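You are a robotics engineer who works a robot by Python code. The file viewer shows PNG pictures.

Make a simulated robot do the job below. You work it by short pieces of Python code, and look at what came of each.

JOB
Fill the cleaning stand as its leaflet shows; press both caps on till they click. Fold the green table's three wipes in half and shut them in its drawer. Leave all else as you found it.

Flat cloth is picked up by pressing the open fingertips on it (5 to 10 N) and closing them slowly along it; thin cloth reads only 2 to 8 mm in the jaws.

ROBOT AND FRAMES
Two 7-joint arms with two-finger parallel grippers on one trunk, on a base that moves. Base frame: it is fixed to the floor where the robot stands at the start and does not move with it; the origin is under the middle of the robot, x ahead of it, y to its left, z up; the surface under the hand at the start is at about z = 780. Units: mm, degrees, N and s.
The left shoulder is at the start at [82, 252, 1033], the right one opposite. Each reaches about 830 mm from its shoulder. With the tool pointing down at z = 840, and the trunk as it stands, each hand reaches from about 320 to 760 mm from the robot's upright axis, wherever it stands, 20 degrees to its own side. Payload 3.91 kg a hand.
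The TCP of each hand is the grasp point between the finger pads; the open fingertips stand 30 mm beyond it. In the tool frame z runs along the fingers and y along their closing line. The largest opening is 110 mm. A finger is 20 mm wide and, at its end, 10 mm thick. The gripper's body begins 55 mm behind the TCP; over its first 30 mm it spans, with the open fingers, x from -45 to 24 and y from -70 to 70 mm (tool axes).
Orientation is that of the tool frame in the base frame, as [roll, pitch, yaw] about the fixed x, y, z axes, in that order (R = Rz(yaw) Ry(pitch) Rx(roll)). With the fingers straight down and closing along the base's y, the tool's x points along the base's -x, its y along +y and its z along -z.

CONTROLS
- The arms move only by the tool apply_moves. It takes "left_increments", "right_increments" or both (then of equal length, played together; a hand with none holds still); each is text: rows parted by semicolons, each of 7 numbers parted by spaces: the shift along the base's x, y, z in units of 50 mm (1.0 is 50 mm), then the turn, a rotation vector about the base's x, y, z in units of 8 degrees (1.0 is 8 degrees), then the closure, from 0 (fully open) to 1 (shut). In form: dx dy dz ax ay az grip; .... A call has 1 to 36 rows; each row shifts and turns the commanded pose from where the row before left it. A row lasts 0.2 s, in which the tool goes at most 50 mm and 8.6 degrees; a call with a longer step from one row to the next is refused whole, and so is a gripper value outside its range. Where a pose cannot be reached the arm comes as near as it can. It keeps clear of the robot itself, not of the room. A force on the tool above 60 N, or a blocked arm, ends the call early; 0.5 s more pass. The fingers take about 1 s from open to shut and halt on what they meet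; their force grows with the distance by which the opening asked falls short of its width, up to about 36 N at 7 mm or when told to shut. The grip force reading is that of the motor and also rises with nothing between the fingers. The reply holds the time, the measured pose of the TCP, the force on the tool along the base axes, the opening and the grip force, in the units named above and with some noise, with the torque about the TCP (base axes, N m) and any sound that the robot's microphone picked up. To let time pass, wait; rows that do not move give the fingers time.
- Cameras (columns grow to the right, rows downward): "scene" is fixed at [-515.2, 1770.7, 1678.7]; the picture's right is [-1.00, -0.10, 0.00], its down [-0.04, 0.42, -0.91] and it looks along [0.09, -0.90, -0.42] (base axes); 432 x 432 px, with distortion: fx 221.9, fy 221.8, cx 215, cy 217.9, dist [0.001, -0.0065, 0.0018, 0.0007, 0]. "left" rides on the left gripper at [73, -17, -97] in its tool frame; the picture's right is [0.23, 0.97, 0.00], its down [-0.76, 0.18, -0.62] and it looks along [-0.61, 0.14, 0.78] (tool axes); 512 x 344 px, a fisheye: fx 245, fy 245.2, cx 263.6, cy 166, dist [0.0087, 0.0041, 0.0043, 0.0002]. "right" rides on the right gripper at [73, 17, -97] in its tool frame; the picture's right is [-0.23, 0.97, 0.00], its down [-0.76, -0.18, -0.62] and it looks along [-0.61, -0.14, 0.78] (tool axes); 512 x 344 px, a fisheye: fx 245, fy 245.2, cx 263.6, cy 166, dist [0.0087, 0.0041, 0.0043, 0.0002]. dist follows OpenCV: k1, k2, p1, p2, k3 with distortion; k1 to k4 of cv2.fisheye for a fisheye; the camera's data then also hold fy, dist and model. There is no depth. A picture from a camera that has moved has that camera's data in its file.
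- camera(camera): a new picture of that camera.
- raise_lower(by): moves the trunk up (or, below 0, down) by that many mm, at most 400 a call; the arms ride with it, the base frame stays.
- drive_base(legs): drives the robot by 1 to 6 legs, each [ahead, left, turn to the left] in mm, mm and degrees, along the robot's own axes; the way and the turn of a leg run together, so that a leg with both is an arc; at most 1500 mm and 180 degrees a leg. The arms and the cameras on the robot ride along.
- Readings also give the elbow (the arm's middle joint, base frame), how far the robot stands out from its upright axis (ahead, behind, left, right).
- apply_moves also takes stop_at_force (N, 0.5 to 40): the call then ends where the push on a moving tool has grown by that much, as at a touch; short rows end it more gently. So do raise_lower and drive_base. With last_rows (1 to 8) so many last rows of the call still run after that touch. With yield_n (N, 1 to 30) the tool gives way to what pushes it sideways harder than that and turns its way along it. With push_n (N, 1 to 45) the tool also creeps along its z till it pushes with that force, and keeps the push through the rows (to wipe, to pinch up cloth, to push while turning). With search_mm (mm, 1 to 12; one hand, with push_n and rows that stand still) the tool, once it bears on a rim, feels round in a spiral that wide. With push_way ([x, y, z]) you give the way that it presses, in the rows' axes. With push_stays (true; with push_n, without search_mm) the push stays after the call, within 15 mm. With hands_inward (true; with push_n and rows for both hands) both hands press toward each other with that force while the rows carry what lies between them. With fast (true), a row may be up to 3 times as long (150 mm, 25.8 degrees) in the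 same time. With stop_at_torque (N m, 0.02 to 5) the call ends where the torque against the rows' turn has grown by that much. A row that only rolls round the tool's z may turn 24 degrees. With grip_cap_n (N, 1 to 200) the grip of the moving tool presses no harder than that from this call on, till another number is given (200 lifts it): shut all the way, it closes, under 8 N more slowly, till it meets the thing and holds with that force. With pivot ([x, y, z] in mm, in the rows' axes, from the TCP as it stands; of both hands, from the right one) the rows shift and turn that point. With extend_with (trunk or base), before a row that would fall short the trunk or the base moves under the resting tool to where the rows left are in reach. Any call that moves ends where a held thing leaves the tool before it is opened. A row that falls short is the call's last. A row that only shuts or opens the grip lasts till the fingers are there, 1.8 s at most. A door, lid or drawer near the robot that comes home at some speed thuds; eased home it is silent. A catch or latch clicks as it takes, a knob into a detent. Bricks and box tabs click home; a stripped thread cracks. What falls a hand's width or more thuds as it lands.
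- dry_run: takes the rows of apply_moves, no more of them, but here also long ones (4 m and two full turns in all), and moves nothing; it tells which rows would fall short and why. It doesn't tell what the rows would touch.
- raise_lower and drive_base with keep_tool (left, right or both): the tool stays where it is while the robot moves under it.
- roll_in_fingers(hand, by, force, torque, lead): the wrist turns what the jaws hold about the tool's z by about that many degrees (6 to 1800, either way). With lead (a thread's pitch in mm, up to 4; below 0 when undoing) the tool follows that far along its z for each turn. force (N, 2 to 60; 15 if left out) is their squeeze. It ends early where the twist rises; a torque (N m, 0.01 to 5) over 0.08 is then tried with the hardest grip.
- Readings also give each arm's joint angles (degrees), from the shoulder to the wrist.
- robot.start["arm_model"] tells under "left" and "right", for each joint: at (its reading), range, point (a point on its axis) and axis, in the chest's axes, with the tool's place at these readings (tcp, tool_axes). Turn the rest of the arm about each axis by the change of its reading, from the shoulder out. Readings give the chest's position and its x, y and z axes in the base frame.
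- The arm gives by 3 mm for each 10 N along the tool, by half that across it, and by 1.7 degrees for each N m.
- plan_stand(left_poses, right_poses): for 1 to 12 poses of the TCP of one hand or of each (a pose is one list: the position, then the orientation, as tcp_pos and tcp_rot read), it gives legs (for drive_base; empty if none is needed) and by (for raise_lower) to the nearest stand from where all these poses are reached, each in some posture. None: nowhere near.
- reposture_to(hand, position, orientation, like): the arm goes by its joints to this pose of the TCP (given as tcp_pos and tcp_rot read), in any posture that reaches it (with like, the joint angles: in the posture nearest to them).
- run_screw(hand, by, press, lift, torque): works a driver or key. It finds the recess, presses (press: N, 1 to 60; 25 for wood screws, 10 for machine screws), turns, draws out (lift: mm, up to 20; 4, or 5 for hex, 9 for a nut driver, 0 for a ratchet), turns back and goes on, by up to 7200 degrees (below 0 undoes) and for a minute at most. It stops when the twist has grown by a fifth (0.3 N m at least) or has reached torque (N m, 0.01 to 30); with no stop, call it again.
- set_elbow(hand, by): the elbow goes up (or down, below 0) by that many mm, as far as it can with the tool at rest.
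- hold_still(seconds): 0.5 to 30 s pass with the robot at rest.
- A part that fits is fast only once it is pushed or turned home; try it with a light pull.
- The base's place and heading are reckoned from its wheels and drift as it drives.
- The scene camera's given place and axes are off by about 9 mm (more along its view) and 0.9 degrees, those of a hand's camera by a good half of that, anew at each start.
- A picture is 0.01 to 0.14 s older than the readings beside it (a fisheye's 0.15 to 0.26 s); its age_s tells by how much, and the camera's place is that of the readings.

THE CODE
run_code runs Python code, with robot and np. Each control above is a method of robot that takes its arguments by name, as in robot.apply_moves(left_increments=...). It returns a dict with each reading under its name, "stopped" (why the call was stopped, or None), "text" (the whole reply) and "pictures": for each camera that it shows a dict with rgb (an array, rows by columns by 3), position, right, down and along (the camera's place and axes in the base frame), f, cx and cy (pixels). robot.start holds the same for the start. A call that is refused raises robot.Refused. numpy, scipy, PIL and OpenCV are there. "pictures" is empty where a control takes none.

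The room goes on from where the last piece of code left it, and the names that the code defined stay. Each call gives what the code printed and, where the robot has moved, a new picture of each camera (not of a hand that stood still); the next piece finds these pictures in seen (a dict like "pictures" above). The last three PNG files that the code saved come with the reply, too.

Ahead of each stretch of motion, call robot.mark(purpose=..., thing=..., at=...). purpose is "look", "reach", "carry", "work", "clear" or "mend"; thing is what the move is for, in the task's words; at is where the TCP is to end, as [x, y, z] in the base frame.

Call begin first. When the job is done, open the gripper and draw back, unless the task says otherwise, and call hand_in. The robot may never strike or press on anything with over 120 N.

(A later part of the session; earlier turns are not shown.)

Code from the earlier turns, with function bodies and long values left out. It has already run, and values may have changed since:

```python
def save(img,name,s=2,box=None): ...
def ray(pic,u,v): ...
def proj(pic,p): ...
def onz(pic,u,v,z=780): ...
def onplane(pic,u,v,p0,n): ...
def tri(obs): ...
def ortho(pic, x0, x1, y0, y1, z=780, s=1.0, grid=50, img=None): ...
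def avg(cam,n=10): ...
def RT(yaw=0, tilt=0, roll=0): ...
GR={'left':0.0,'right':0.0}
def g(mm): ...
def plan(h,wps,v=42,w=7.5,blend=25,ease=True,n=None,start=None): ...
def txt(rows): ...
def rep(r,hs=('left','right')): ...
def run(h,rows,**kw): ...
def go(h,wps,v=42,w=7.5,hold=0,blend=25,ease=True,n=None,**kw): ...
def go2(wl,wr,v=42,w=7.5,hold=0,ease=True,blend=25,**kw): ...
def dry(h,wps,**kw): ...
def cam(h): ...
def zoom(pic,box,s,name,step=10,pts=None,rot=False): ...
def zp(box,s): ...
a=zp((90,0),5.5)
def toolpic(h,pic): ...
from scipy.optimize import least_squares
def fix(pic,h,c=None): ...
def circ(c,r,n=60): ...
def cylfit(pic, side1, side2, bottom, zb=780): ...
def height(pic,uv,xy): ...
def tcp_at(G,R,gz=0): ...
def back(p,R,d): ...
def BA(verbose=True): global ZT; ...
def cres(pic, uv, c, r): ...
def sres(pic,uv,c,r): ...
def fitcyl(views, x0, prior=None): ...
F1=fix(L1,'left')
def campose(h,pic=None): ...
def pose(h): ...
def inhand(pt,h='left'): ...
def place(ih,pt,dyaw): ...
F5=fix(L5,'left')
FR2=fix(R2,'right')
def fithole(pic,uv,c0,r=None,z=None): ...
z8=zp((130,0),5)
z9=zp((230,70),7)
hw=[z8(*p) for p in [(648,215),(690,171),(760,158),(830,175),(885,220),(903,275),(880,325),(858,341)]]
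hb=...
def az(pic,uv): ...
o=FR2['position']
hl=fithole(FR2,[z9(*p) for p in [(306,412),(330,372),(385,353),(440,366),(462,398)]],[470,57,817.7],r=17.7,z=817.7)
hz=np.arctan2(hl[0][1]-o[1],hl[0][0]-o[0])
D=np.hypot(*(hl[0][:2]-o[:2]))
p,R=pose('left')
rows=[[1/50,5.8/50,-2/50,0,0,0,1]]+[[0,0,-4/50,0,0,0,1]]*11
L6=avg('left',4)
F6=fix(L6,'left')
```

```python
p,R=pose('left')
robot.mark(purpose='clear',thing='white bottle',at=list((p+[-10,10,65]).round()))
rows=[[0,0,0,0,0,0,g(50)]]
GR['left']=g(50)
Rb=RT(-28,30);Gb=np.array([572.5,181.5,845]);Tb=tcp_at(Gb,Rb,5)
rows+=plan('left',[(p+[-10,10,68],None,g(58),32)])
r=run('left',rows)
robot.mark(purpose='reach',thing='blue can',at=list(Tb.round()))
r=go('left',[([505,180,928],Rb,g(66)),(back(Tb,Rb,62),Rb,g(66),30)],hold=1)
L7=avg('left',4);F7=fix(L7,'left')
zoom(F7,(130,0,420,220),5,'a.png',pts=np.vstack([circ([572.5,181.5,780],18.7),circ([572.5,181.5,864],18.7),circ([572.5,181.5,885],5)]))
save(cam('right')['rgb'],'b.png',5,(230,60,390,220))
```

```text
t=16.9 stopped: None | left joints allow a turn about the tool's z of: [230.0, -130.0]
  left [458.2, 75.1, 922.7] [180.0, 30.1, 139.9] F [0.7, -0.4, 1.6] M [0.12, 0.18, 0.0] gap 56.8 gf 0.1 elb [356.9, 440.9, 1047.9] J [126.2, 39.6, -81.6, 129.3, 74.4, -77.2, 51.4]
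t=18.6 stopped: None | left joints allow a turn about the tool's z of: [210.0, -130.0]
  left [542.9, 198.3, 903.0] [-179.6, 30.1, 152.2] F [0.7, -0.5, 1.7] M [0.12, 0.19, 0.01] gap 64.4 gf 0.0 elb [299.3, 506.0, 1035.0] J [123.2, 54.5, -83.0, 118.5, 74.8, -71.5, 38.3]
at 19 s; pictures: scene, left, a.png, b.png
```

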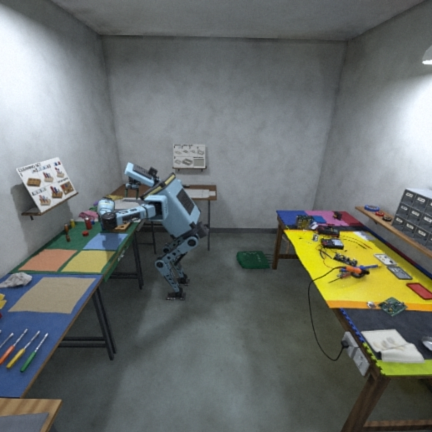

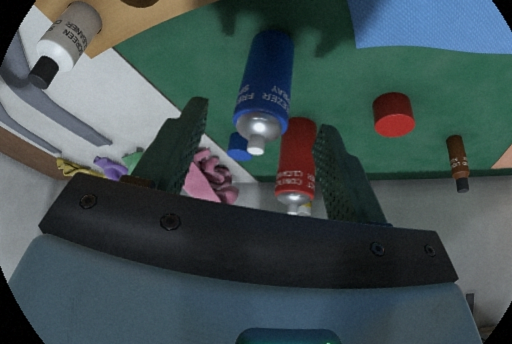

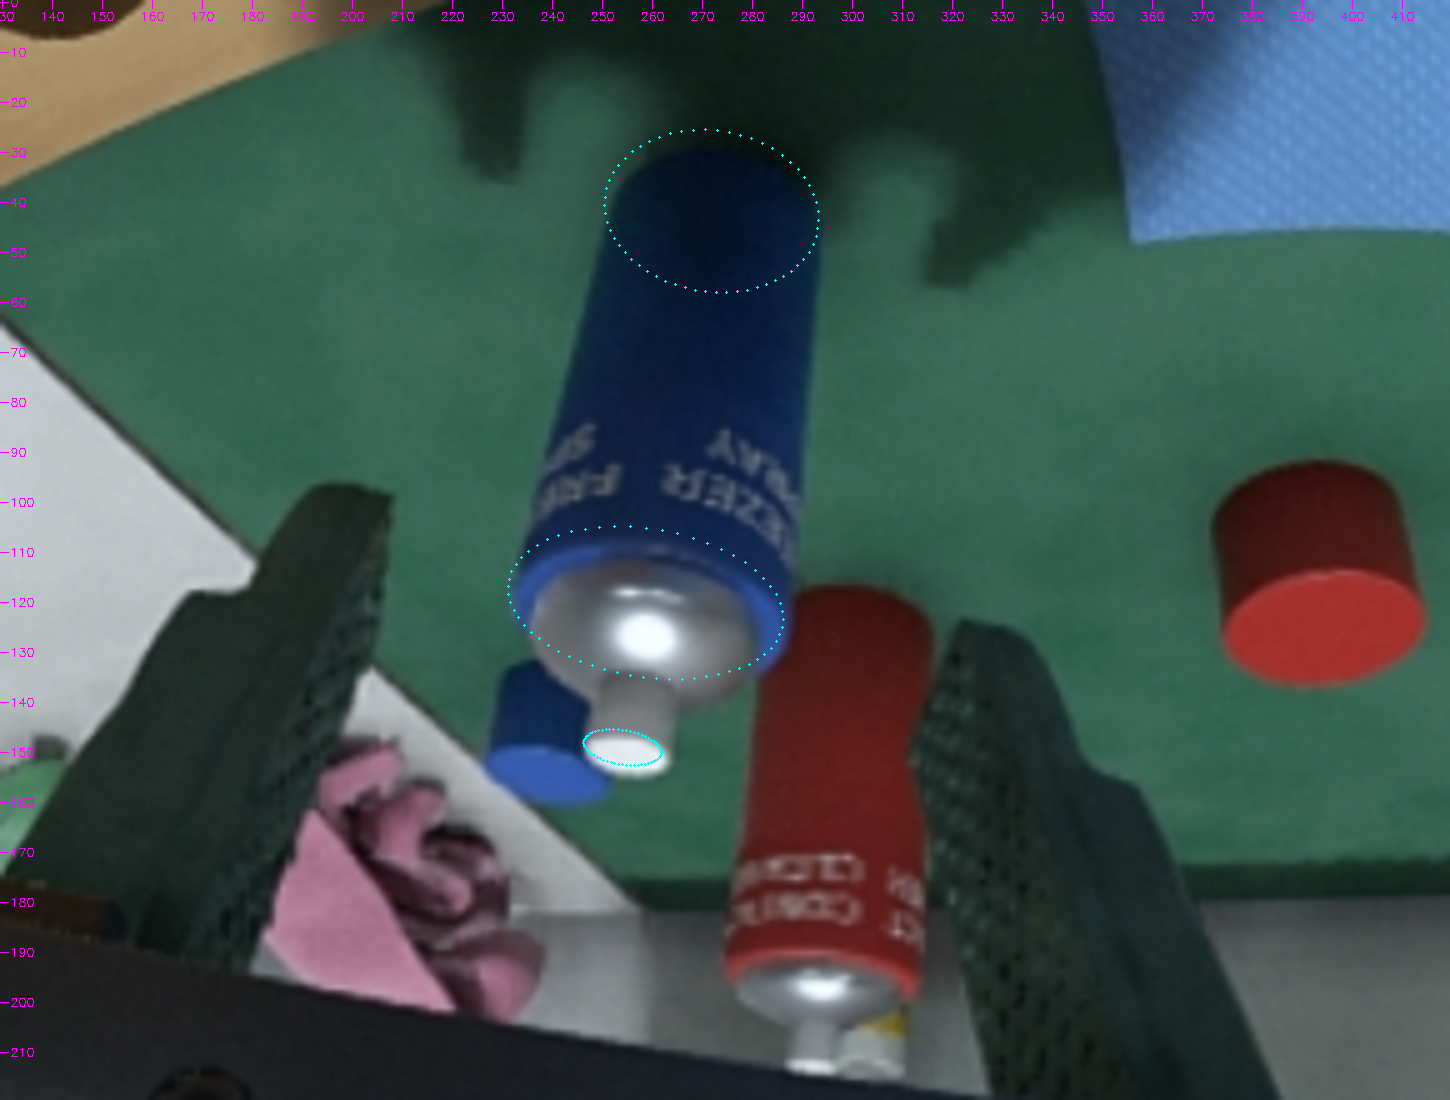

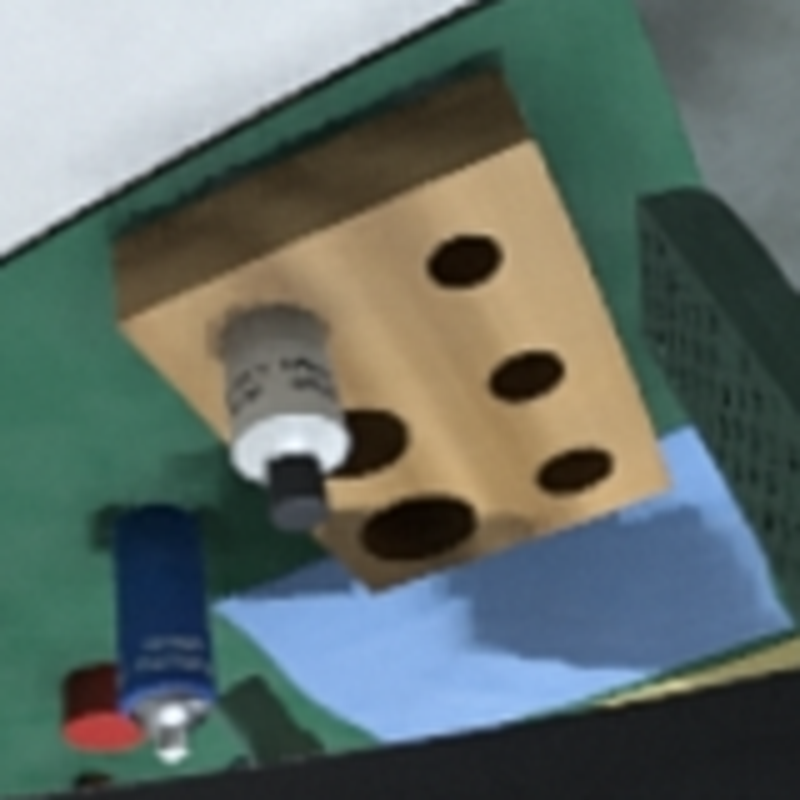

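```python
Gb=np.array([574,181.7,846]);Tb=tcp_at(Gb,Rb,5)
rows=plan('left',[(Tb,Rb,g(56))],v=30)+[[0,0,0,0,0,0,g(56)],[0,0,0,0,0,0,1]]
r=run('left',rows,grip_cap_n=20)
L8=avg('left',3);F8=fix(L8,'left')
assert 33<r['left_finger_gap']<41
p,R=pose('left')
IH=inhand([574,181.7,781]);print(IH[0])
T,Rh=place(IH,[469,124.8,828],-12)
robot.mark(purpose='carry',thing='blue can',at=list((T-[0,0,37]).round()))
r=go('left',[(p+[-5,-2,55],None,1,30),(T+[8,4,14],Rh,1,35),(T,Rh,1,20)],hold=2)
L9=avg('left',4);F9=fix(L9,'left');R3=avg('right',4);FR3=fix(R3,'right')
def bright(pic,gm=0.6):
    q=dict(pic); q['rgb']=(255*(pic['rgb']/255.)**gm).astype(np.uint8); return q
zoom(bright(F9),(130,0,420,200),5,'a.png',pts=np.vstack([circ([469,124.8,817],20.3),circ([469,124.8,828],18.7)]))
zoom(bright(FR3),(260,100,370,220),9,'b.png',pts=np.vstack([circ([467.6,119.6,817.5],20.3),circ([467.6,119.6,828.5],18.7)]))
```

```text
t=20.9 stopped: None | left joints allow a turn about the tool's z of: [220.0, -140.0]
  left [570.9, 181.8, 850.3] [-180.0, 29.8, 152.0] F [1.0, -0.4, 1.8] M [0.1, 0.23, -0.02] gap 37.2 gf 17.6 elb [320.0, 484.8, 1010.0] J [117.5, 49.4, -85.4, 112.2, 68.2, -67.2, 38.1]
[32.55914156  0.99341447 61.4148559 ]
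t=22.8 stopped: None | left joints allow a turn about the tool's z of: [220.0, -130.0]
  left [465.1, 126.2, 897.3] [179.6, 30.0, 139.9] F [0.7, -0.6, 0.8] M [0.15, 0.17, 0.01] gap 37.2 gf 17.6 elb [321.0, 486.1, 1034.0] J [123.5, 49.5, -83.6, 131.6, 73.0, -73.0, 44.6]
at 23 s; pictures: scene, left, a.png, b.png
```

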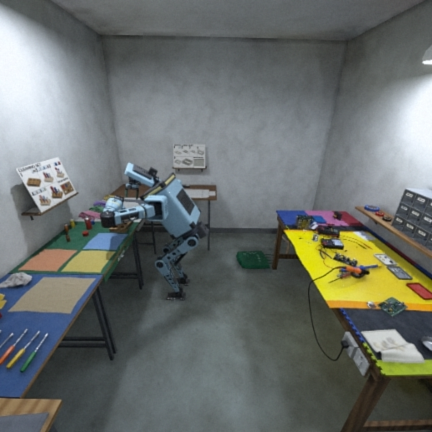

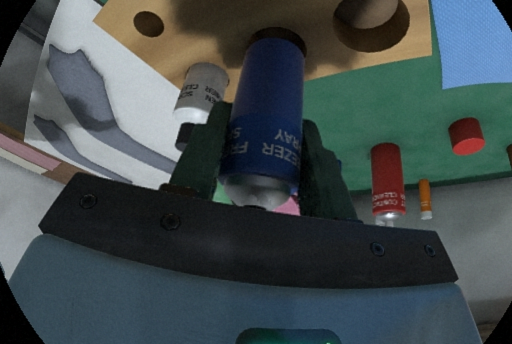

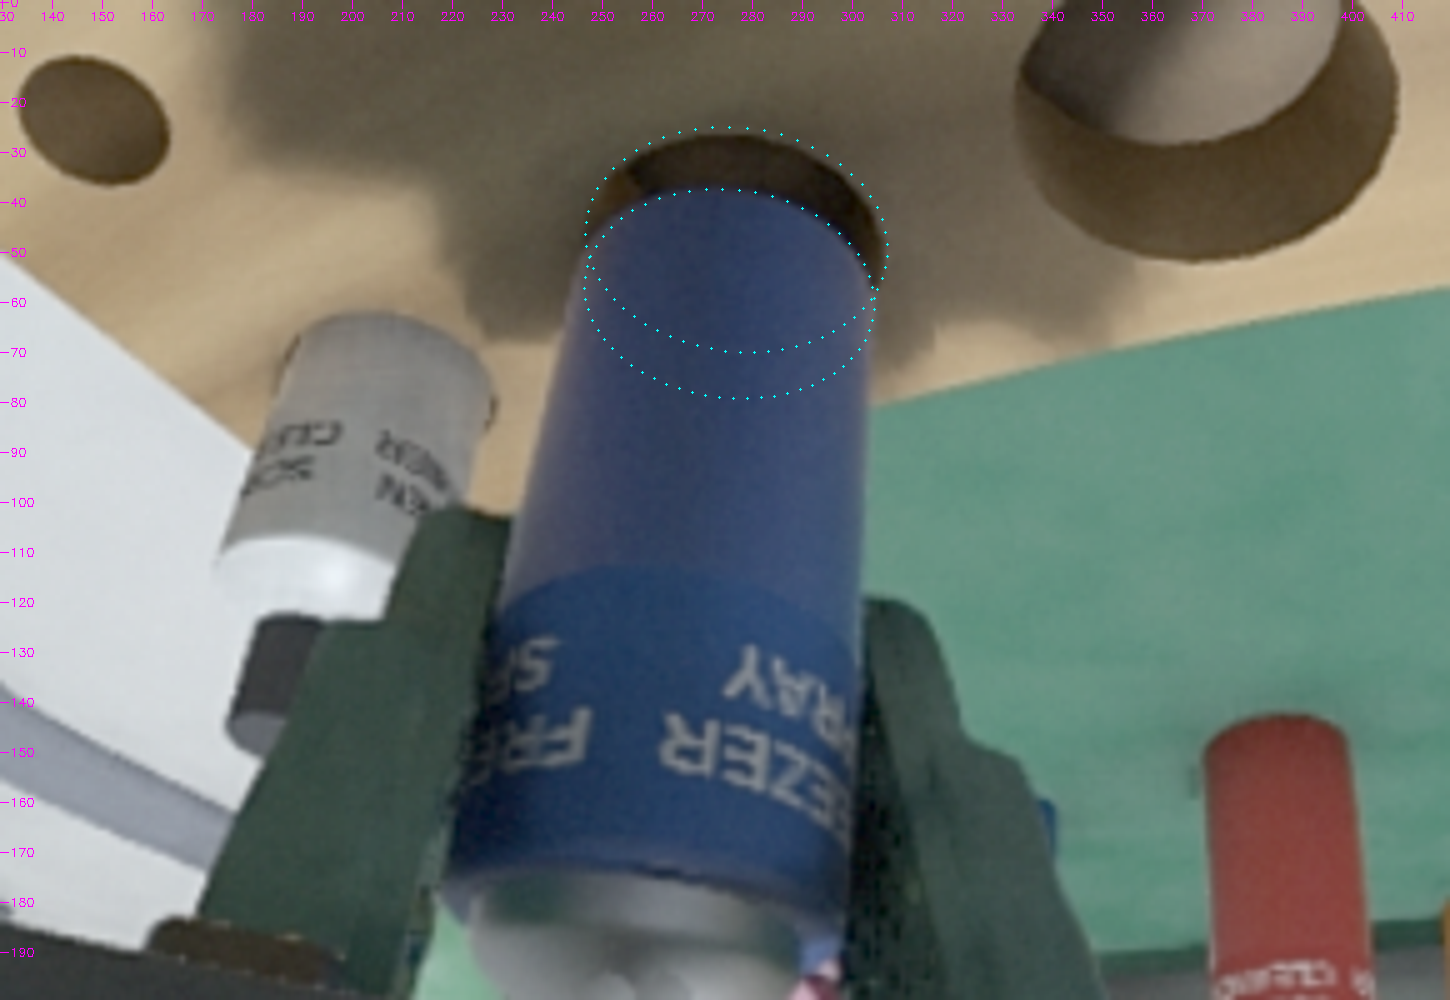

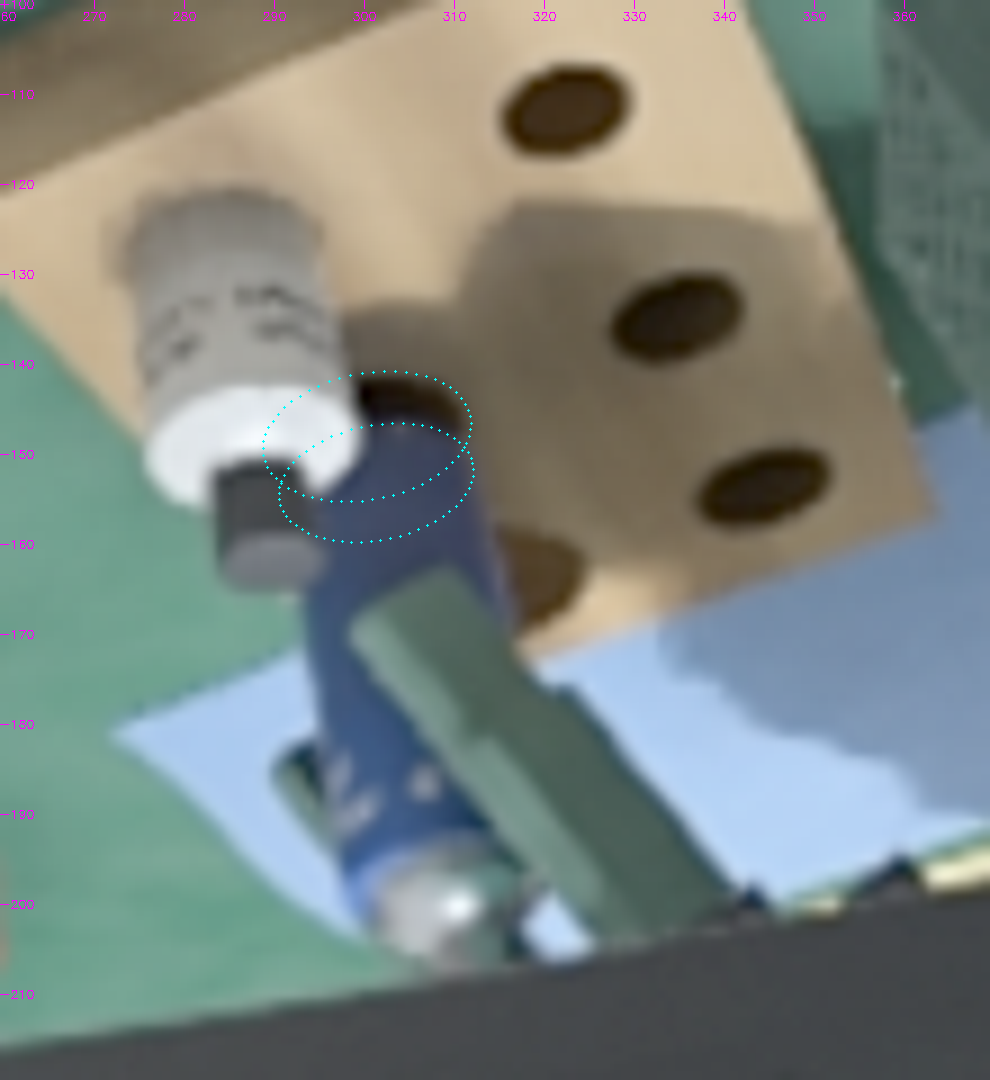

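```python
print(fithole(F9,[z8(*p) for p in [(1015,100),(1025,55),(1060,3),(1368,10),(1395,60),(1395,130),(1350,205),(1280,248),(1200,262),(1120,247),(1050,195)]],[465,190,817],z=817))
print(fithole(F9,[z8(*p) for p in [(19,100),(35,68),(75,56),(130,72),(165,110),(168,145),(140,179),(100,184),(50,160)]],[407,58,817],z=817))
rows=[[0.4/50,0.2/50,-3/50,0,0,0,1]]+[[0,0,-4/50,0,0,0,1]]*11
r=run('left',rows,stop_at_force=4)
```

```text
(array([466.43, 189.11, 817.  ,  23.76]), np.float64(0.2))
(array([407.97,  58.54, 817.  ,  11.42]), np.float64(0.14))
t=25.6 stopped: stopped in row 11 (left hand): the force on the tool changed by as much as was asked; the commanded pose now lies on the row's line, as far along as the tool got | left joints allow a turn about the tool's z of: [240.0, -130.0] stopped in row 11 (left hand): the force on the tool changed by as much as was asked; the commanded pose now lies on the row's line, as far along as the tool got
  left [465.9, 125.9, 860.1] [179.6, 30.0, 140.0] F [0.5, -0.5, 2.1] M [0.13, 0.18, 0.01] gap 37.2 gf 17.5 elb [320.0, 486.0, 1013.1] J [118.7, 49.5, -85.9, 131.6, 66.5, -70.6, 45.2]
at 26 s; pictures: scene, left
```

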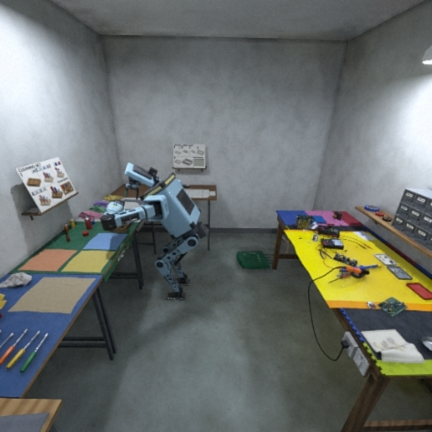

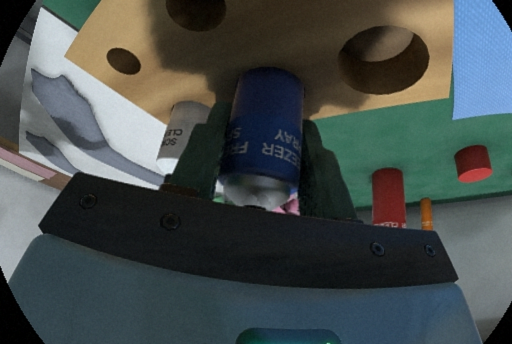

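```python
L10=avg('left',3);F10=fix(L10,'left')
xy,D=cylfit(F7,[z8(755,700),z8(725,960)],[z8(934,640),z8(920,980)],z8(860,585),780.5);print(xy,D)
xy9,D=cylfit(F9,[z8(1204,760),z8(1213,980)],[z8(1348,740),z8(1372,980)],z8(1280,712),780.5);print(xy9,D)
print(tri([(F7,*z8(813,1066)),(F1,*a(274,544)),(F5,*zp((330,40),5)(546,950))]))
p,R=pose('left')
robot.mark(purpose='clear',thing='blue can',at=list((p+[-8,8,75]).round()))
rows=[[0,0,0,0,0,0,g(52)]]
GR['left']=g(52)
Rr=RT(-20,30);Gr=np.array([709,178.5,853]);Tr=tcp_at(Gr,Rr,5)
rows+=plan('left',[(p+[-8,8,75],None,g(60),35)])
r=run('left',rows)
robot.mark(purpose='reach',thing='red can',at=list(Tr.round()))
r=go('left',[([640,195,935],Rr,g(72)),(back(Tr,Rr,62),Rr,g(72),30)],hold=1)
L11=avg('left',4);F11=fix(L11,'left')
zoom(bright(F11,.8),(100,0,420,220),4.5,'a.png',pts=np.vstack([circ([709,178.5,780.5],22.3),circ([709,178.5,871],22.3),circ([709,178.5,895],5),circ([736,89,780.5],18),circ([736,89,811],18)]))
```

```text
[710.40410104 182.5532736 ] 45.15537239002203
[709.6222188  182.85300273] 44.31172032866499
(array([707.1, 181.8, 895.7]), array([1.4, 2.5, 1.3]))
t=27.3 stopped: None | left joints allow a turn about the tool's z of: [210.0, -130.0]
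  left [457.7, 134.5, 935.0] [179.7, 30.0, 140.0] F [0.6, -0.1, 1.4] M [0.09, 0.15, 0.0] gap 59.2 gf 0.1 elb [315.0, 491.0, 1046.9] J [126.1, 50.7, -78.5, 132.2, 79.4, -76.8, 43.3]
t=29.4 stopped: None | left joints allow a turn about the tool's z of: [200.0, -200.0]
  left [677.4, 189.6, 910.6] [-179.9, 29.8, 159.9] F [1.3, -0.2, 1.5] M [0.06, 0.26, 0.0] gap 72.8 gf 0.0 elb [364.0, 430.0, 1035.1] J [123.4, 37.4, -82.0, 85.9, 74.7, -71.4, 29.8]
at 29 s; pictures: scene, left, a.png
```

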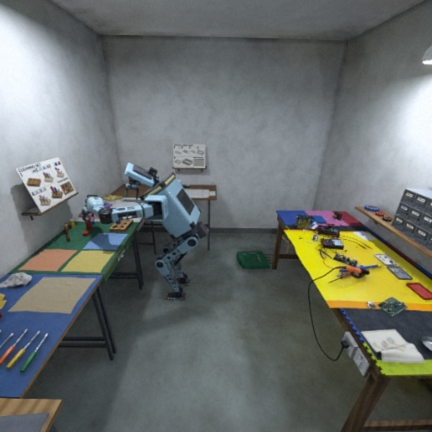

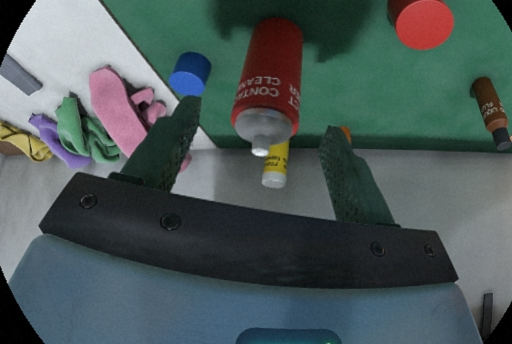

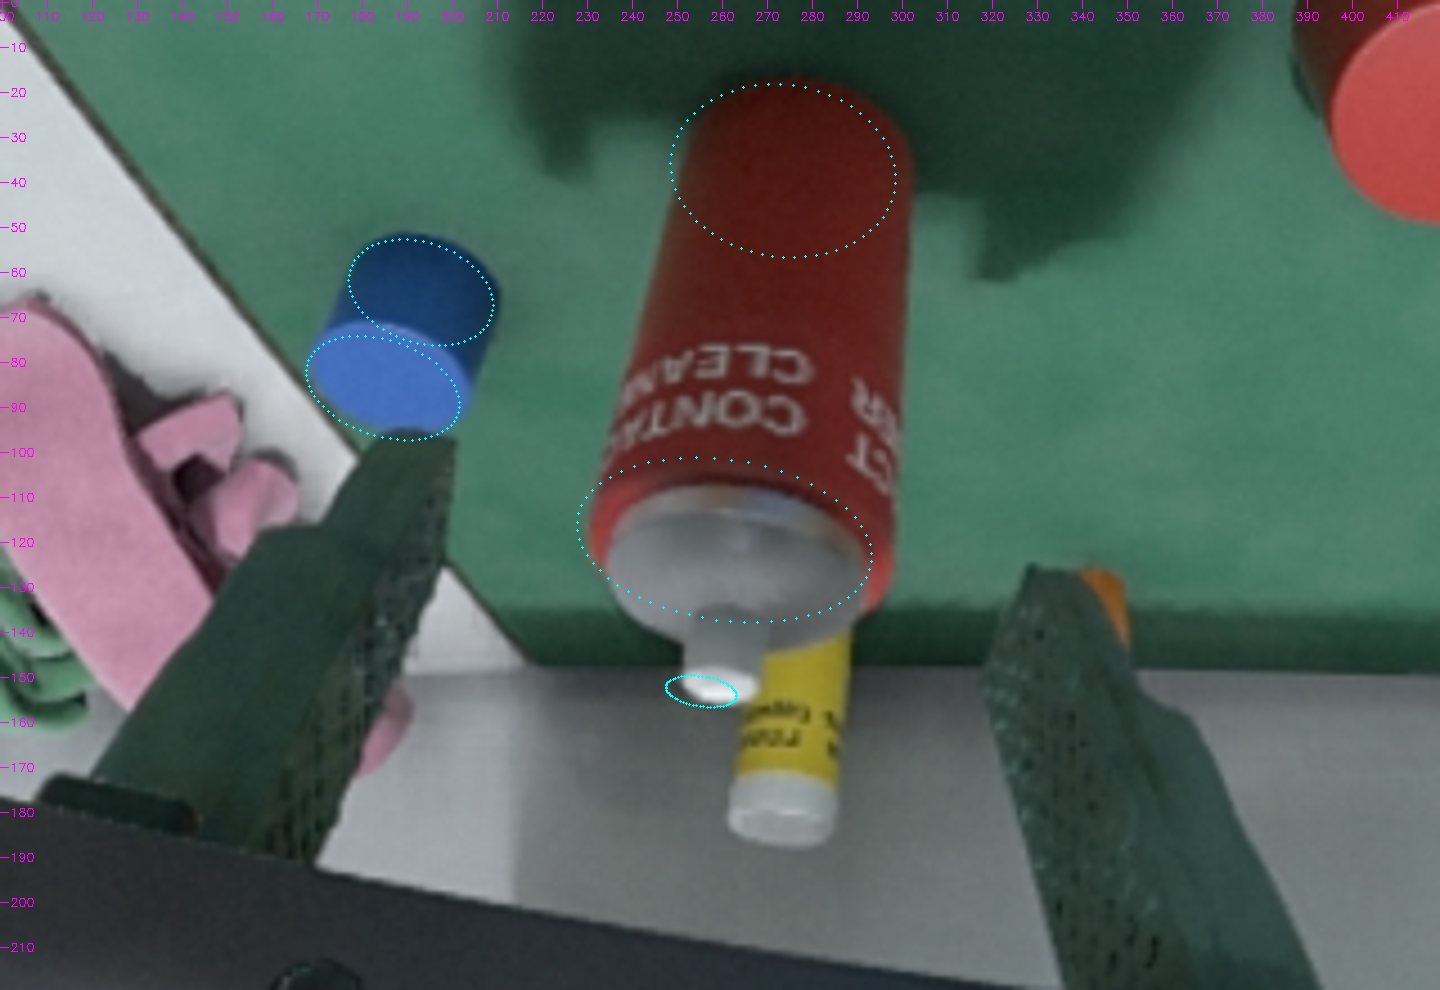

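```python
Gr=np.array([708.5,181.6,853]);Tr=tcp_at(Gr,Rr,5)
rows=plan('left',[(Tr,Rr,g(62))],v=30)+[[0,0,0,0,0,0,g(62)],[0,0,0,0,0,0,1]]
r=run('left',rows,grip_cap_n=20)
L12=avg('left',3);F12=fix(L12,'left')
assert 40<r['left_finger_gap']<48
p,R=pose('left')
IH=inhand([708.5,181.6,781]);print(IH[0])
T,Rh=place(IH,[466.6,189.3,828],-20)
robot.mark(purpose='carry',thing='red can',at=list((T-[0,0,37]).round()))
r=go('left',[(p+[-20,0,50],None,1,30),(T+[25,8,14],Rh,1),(T,Rh,1,20)],hold=2)
L13=avg('left',4);F13=fix(L13,'left');R4=avg('right',4);FR4=fix(R4,'right')
zoom(bright(F13),(130,0,420,200),5,'a.png',pts=np.vstack([circ([466.6,189.3,817],23.8),circ([466.6,189.3,828],22.3)]))
zoom(bright(FR4),(260,100,370,220),9,'b.png',pts=np.vstack([circ([464.6,185,817],23.8),circ([464.6,185,828],22.3)]))
```

```text
t=31.5 stopped: None | left joints allow a turn about the tool's z of: [200.0, -150.0]
  left [705.4, 182.3, 857.6] [179.9, 30.2, 159.9] F [0.8, -0.5, 1.9] M [0.1, 0.26, 0.01] gap 44.4 gf 12.8 elb [376.0, 409.1, 1012.0] J [119.2, 33.1, -84.4, 78.0, 72.0, -64.9, 27.4]
[36.13179895  0.09589413 67.56963889]
t=33.8 stopped: None | left joints allow a turn about the tool's z of: [200.0, -140.0]
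  left [464.1, 191.6, 905.0] [-179.9, 29.8, 140.2] F [0.9, -0.5, 0.5] M [0.14, 0.2, 0.0] gap 44.4 gf 18.2 elb [265.0, 531.0, 1034.1] J [122.3, 61.8, -80.7, 132.8, 79.0, -70.9, 33.2]
at 34 s; pictures: scene, left, a.png, b.png
```

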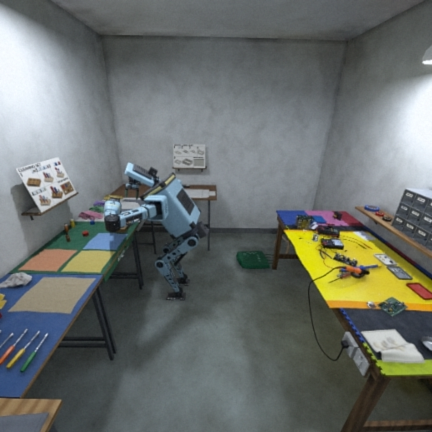

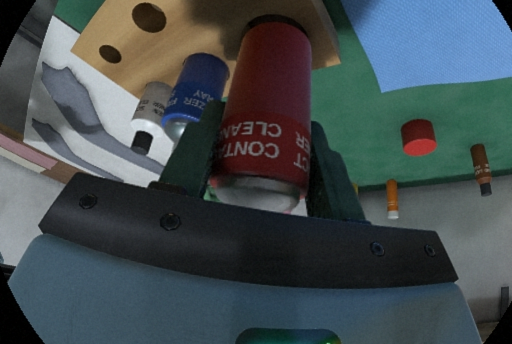

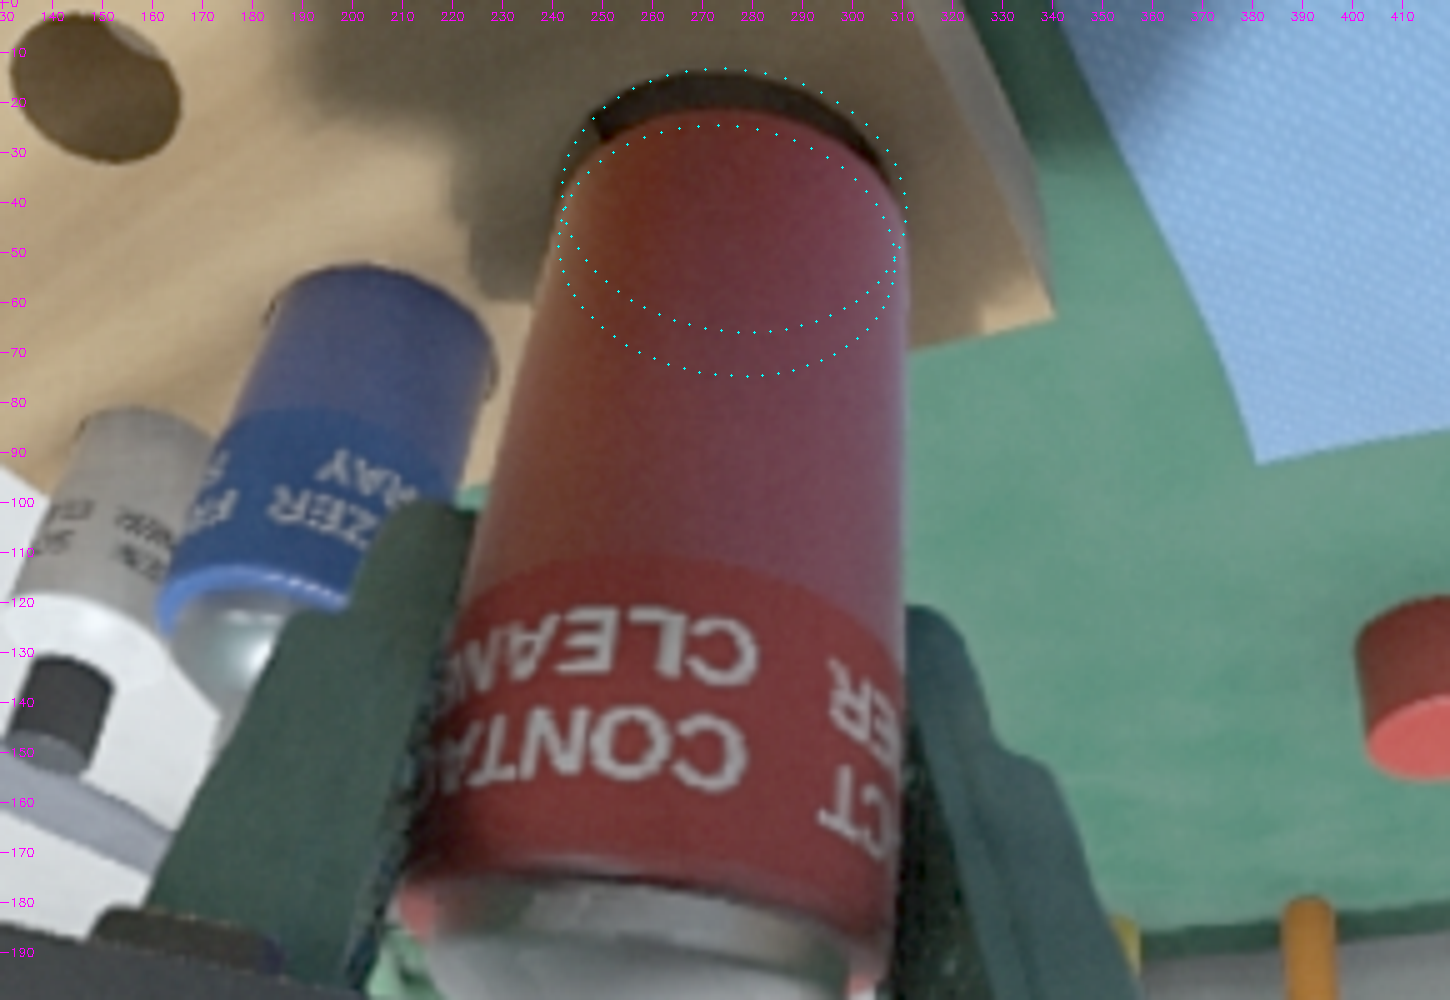

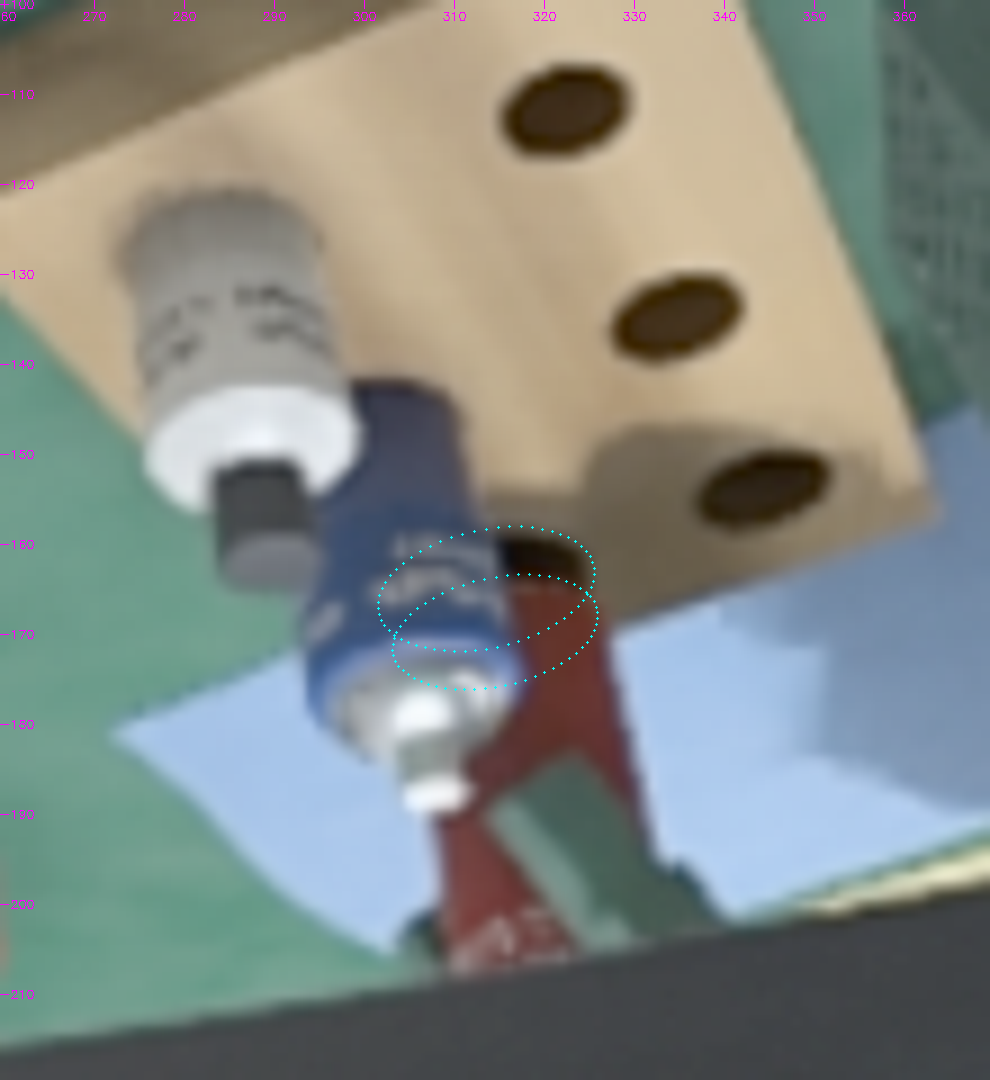

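```python
print('hole',fithole(F13,[z8(*p) for p in [(553,195),(562,150),(592,108),(640,82),(700,71),(770,78),(830,106),(875,148),(892,185)]],[466,189,817],z=817,r=23.8))
x=fitcyl([(F13,[z8(548,260),z8(470,520),z8(440,630),z8(910,270),z8(906,600)],[z8(*p) for p in [(575,168),(620,130),(670,112),(730,109),(800,127),(860,163)]],[])],[466,189,22.3,828,900],lambda x:[(x[3]-828.3)*2,x[4]-900])
x=fitcyl([(F12,[z8(548,260),z8(470,520),z8(440,630),z8(910,270),z8(906,600)],[z8(*p) for p in [(575,168),(620,130),(670,112),(730,109),(800,127),(860,163)]],[])],[708,181,22.3,781,900],lambda x:[(x[3]-781)*2,x[4]-900])
print(fithole(F13,[z8(*p) for p in [(10,70),(25,30),(75,12),(130,27),(170,65),(180,110),(160,150),(115,163),(55,145)]],[405,121,817],z=817))
print(np.abs(L12['rgb'][60:190,245:300].astype(int)-L13['rgb'][60:190,245:300]).mean())
save(np.hstack([bright(L12)['rgb'][0:200,190:350],bright(L13)['rgb'][0:200,190:350]]),'a.png',4)
```

```text
hole (array([466.17, 187.92, 817.  ,  23.8 ]), np.float64(0.15))
[465.43 190.49  23.41 828.3  900.  ] rms 0.48
[707.08 181.34  23.45 781.   900.  ] rms 0.51
(array([404.67, 120.47, 817.  ,  13.61]), np.float64(0.13))
7.246899766899767
at 34 s; pictures: a.png
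```

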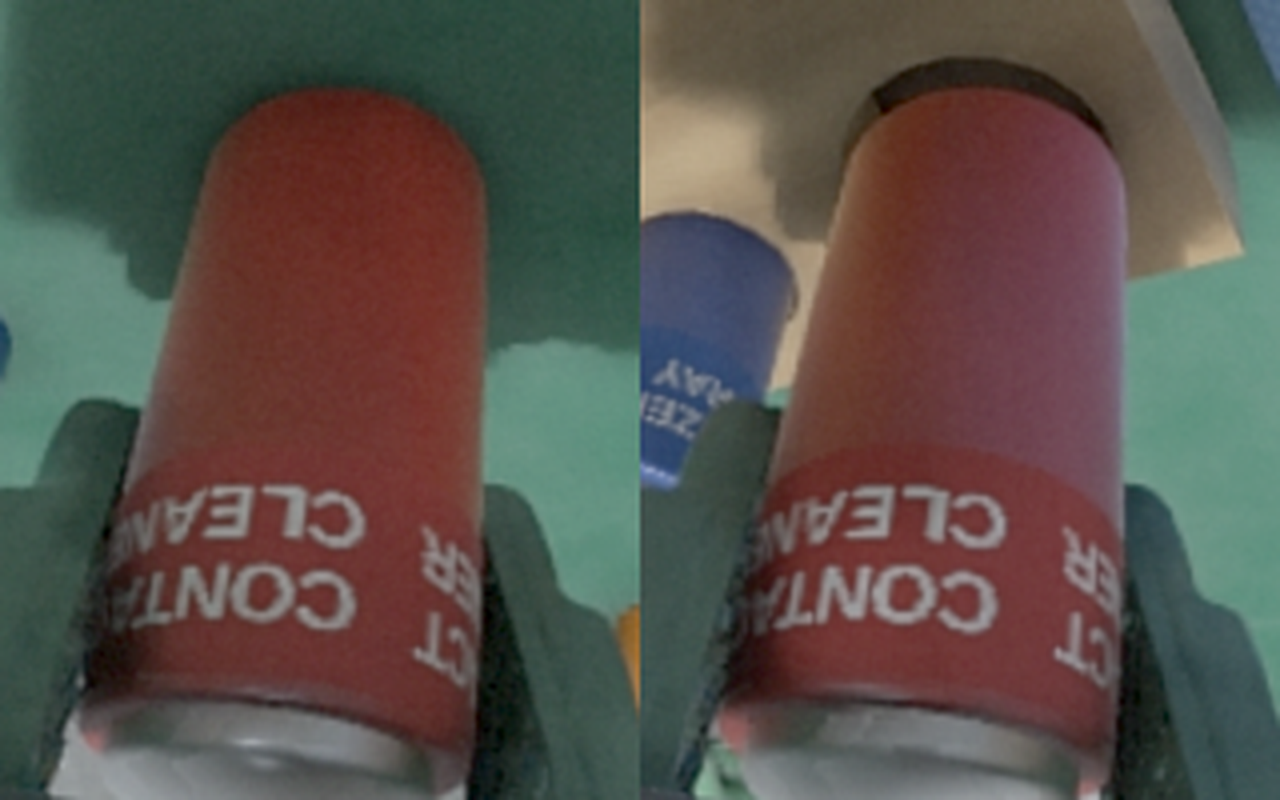

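```python
rows=[[1.7/50,-3.3/50,-2/50,0,0,0,1]]+[[0,0,-4/50,0,0,0,1]]*11
r=run('left',rows,stop_at_force=4)
```

```text
t=36.7 stopped: stopped in row 12 (left hand): the force on the tool changed by as much as was asked; the commanded pose now lies on the row's line, as far along as the tool got | left joints allow a turn about the tool's z of: [210.0, -140.0] stopped in row 12 (left hand): the force on the tool changed by as much as was asked; the commanded pose now lies on the row's line, as far along as the tool got
  left [466.1, 187.8, 866.9] [-180.0, 29.8, 140.1] F [0.9, -0.3, 1.1] M [0.12, 0.13, 0.0] gap 44.4 gf 17.3 elb [267.0, 528.9, 1016.0] J [117.2, 61.2, -82.8, 132.8, 72.2, -67.9, 34.3]
at 37 s; pictures: scene, left
```

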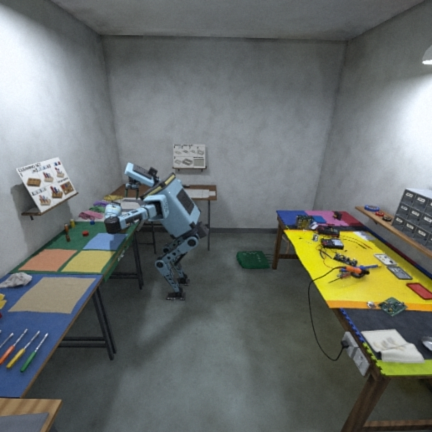

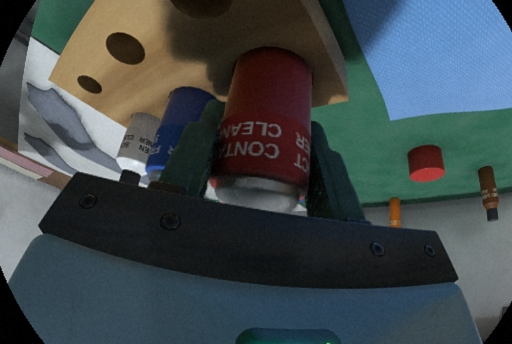

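```python
L14=avg('left',3);F14=fix(L14,'left')
p,R=pose('left');RED_TCP=p.copy()
robot.mark(purpose='clear',thing='red can',at=list((p+[-8,8,78]).round()))
rows=[[0,0,0,0,0,0,g(58)]]
GR['left']=g(58)
Rc=RT(-25,30)
def capTCP(xy,R,z=814.5,ahead=8):
    f=R.apply([0,0,1]);f[2]=0;f/=np.linalg.norm(f); return np.array([xy[0],xy[1],z])-ahead*f
Tc=capTCP([735,91],Rc)
rows+=plan('left',[(p+[-8,8,78],None,g(62),35)])
r=run('left',rows)
robot.mark(purpose='reach',thing='blue cap',at=list(Tc.round()))
r=go('left',[([560,175,945],None,g(66)),([660,125,905],Rc,g(66)),(back(Tc,Rc,55),Rc,g(66),30)],hold=1)
L15=avg('left',4);F15=fix(L15,'left')
zoom(bright(F15,.8),(160,10,400,200),6,'a.png',pts=np.vstack([circ([735,91,780.5],18.3),circ([735,91,809],18.3)]))
R5=avg('right',4);zoom(bright(R5),(260,100,370,220),9,'b.png')
```

```text
t=38.4 stopped: None | left joints allow a turn about the tool's z of: [200.0, -140.0]
  left [458.1, 196.2, 945.5] [-180.0, 29.8, 140.1] F [0.7, -0.7, 1.4] M [0.15, 0.17, 0.01] gap 61.2 gf 0.2 elb [262.9, 532.0, 1045.1] J [125.0, 62.0, -75.2, 132.5, 85.5, -75.8, 32.2]
t=40.9 stopped: None | left joints allow a turn about the tool's z of: [200.0, -150.0]
  left [701.6, 105.6, 861.6] [-179.9, 30.3, 154.8] F [1.1, -0.5, 1.7] M [0.11, 0.24, 0.01] gap 66.4 gf 0.0 elb [396.1, 363.1, 1010.1] J [119.0, 24.5, -83.2, 75.1, 71.1, -66.1, 27.4]
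at 41 s; pictures: scene, left, a.png, b.png
```

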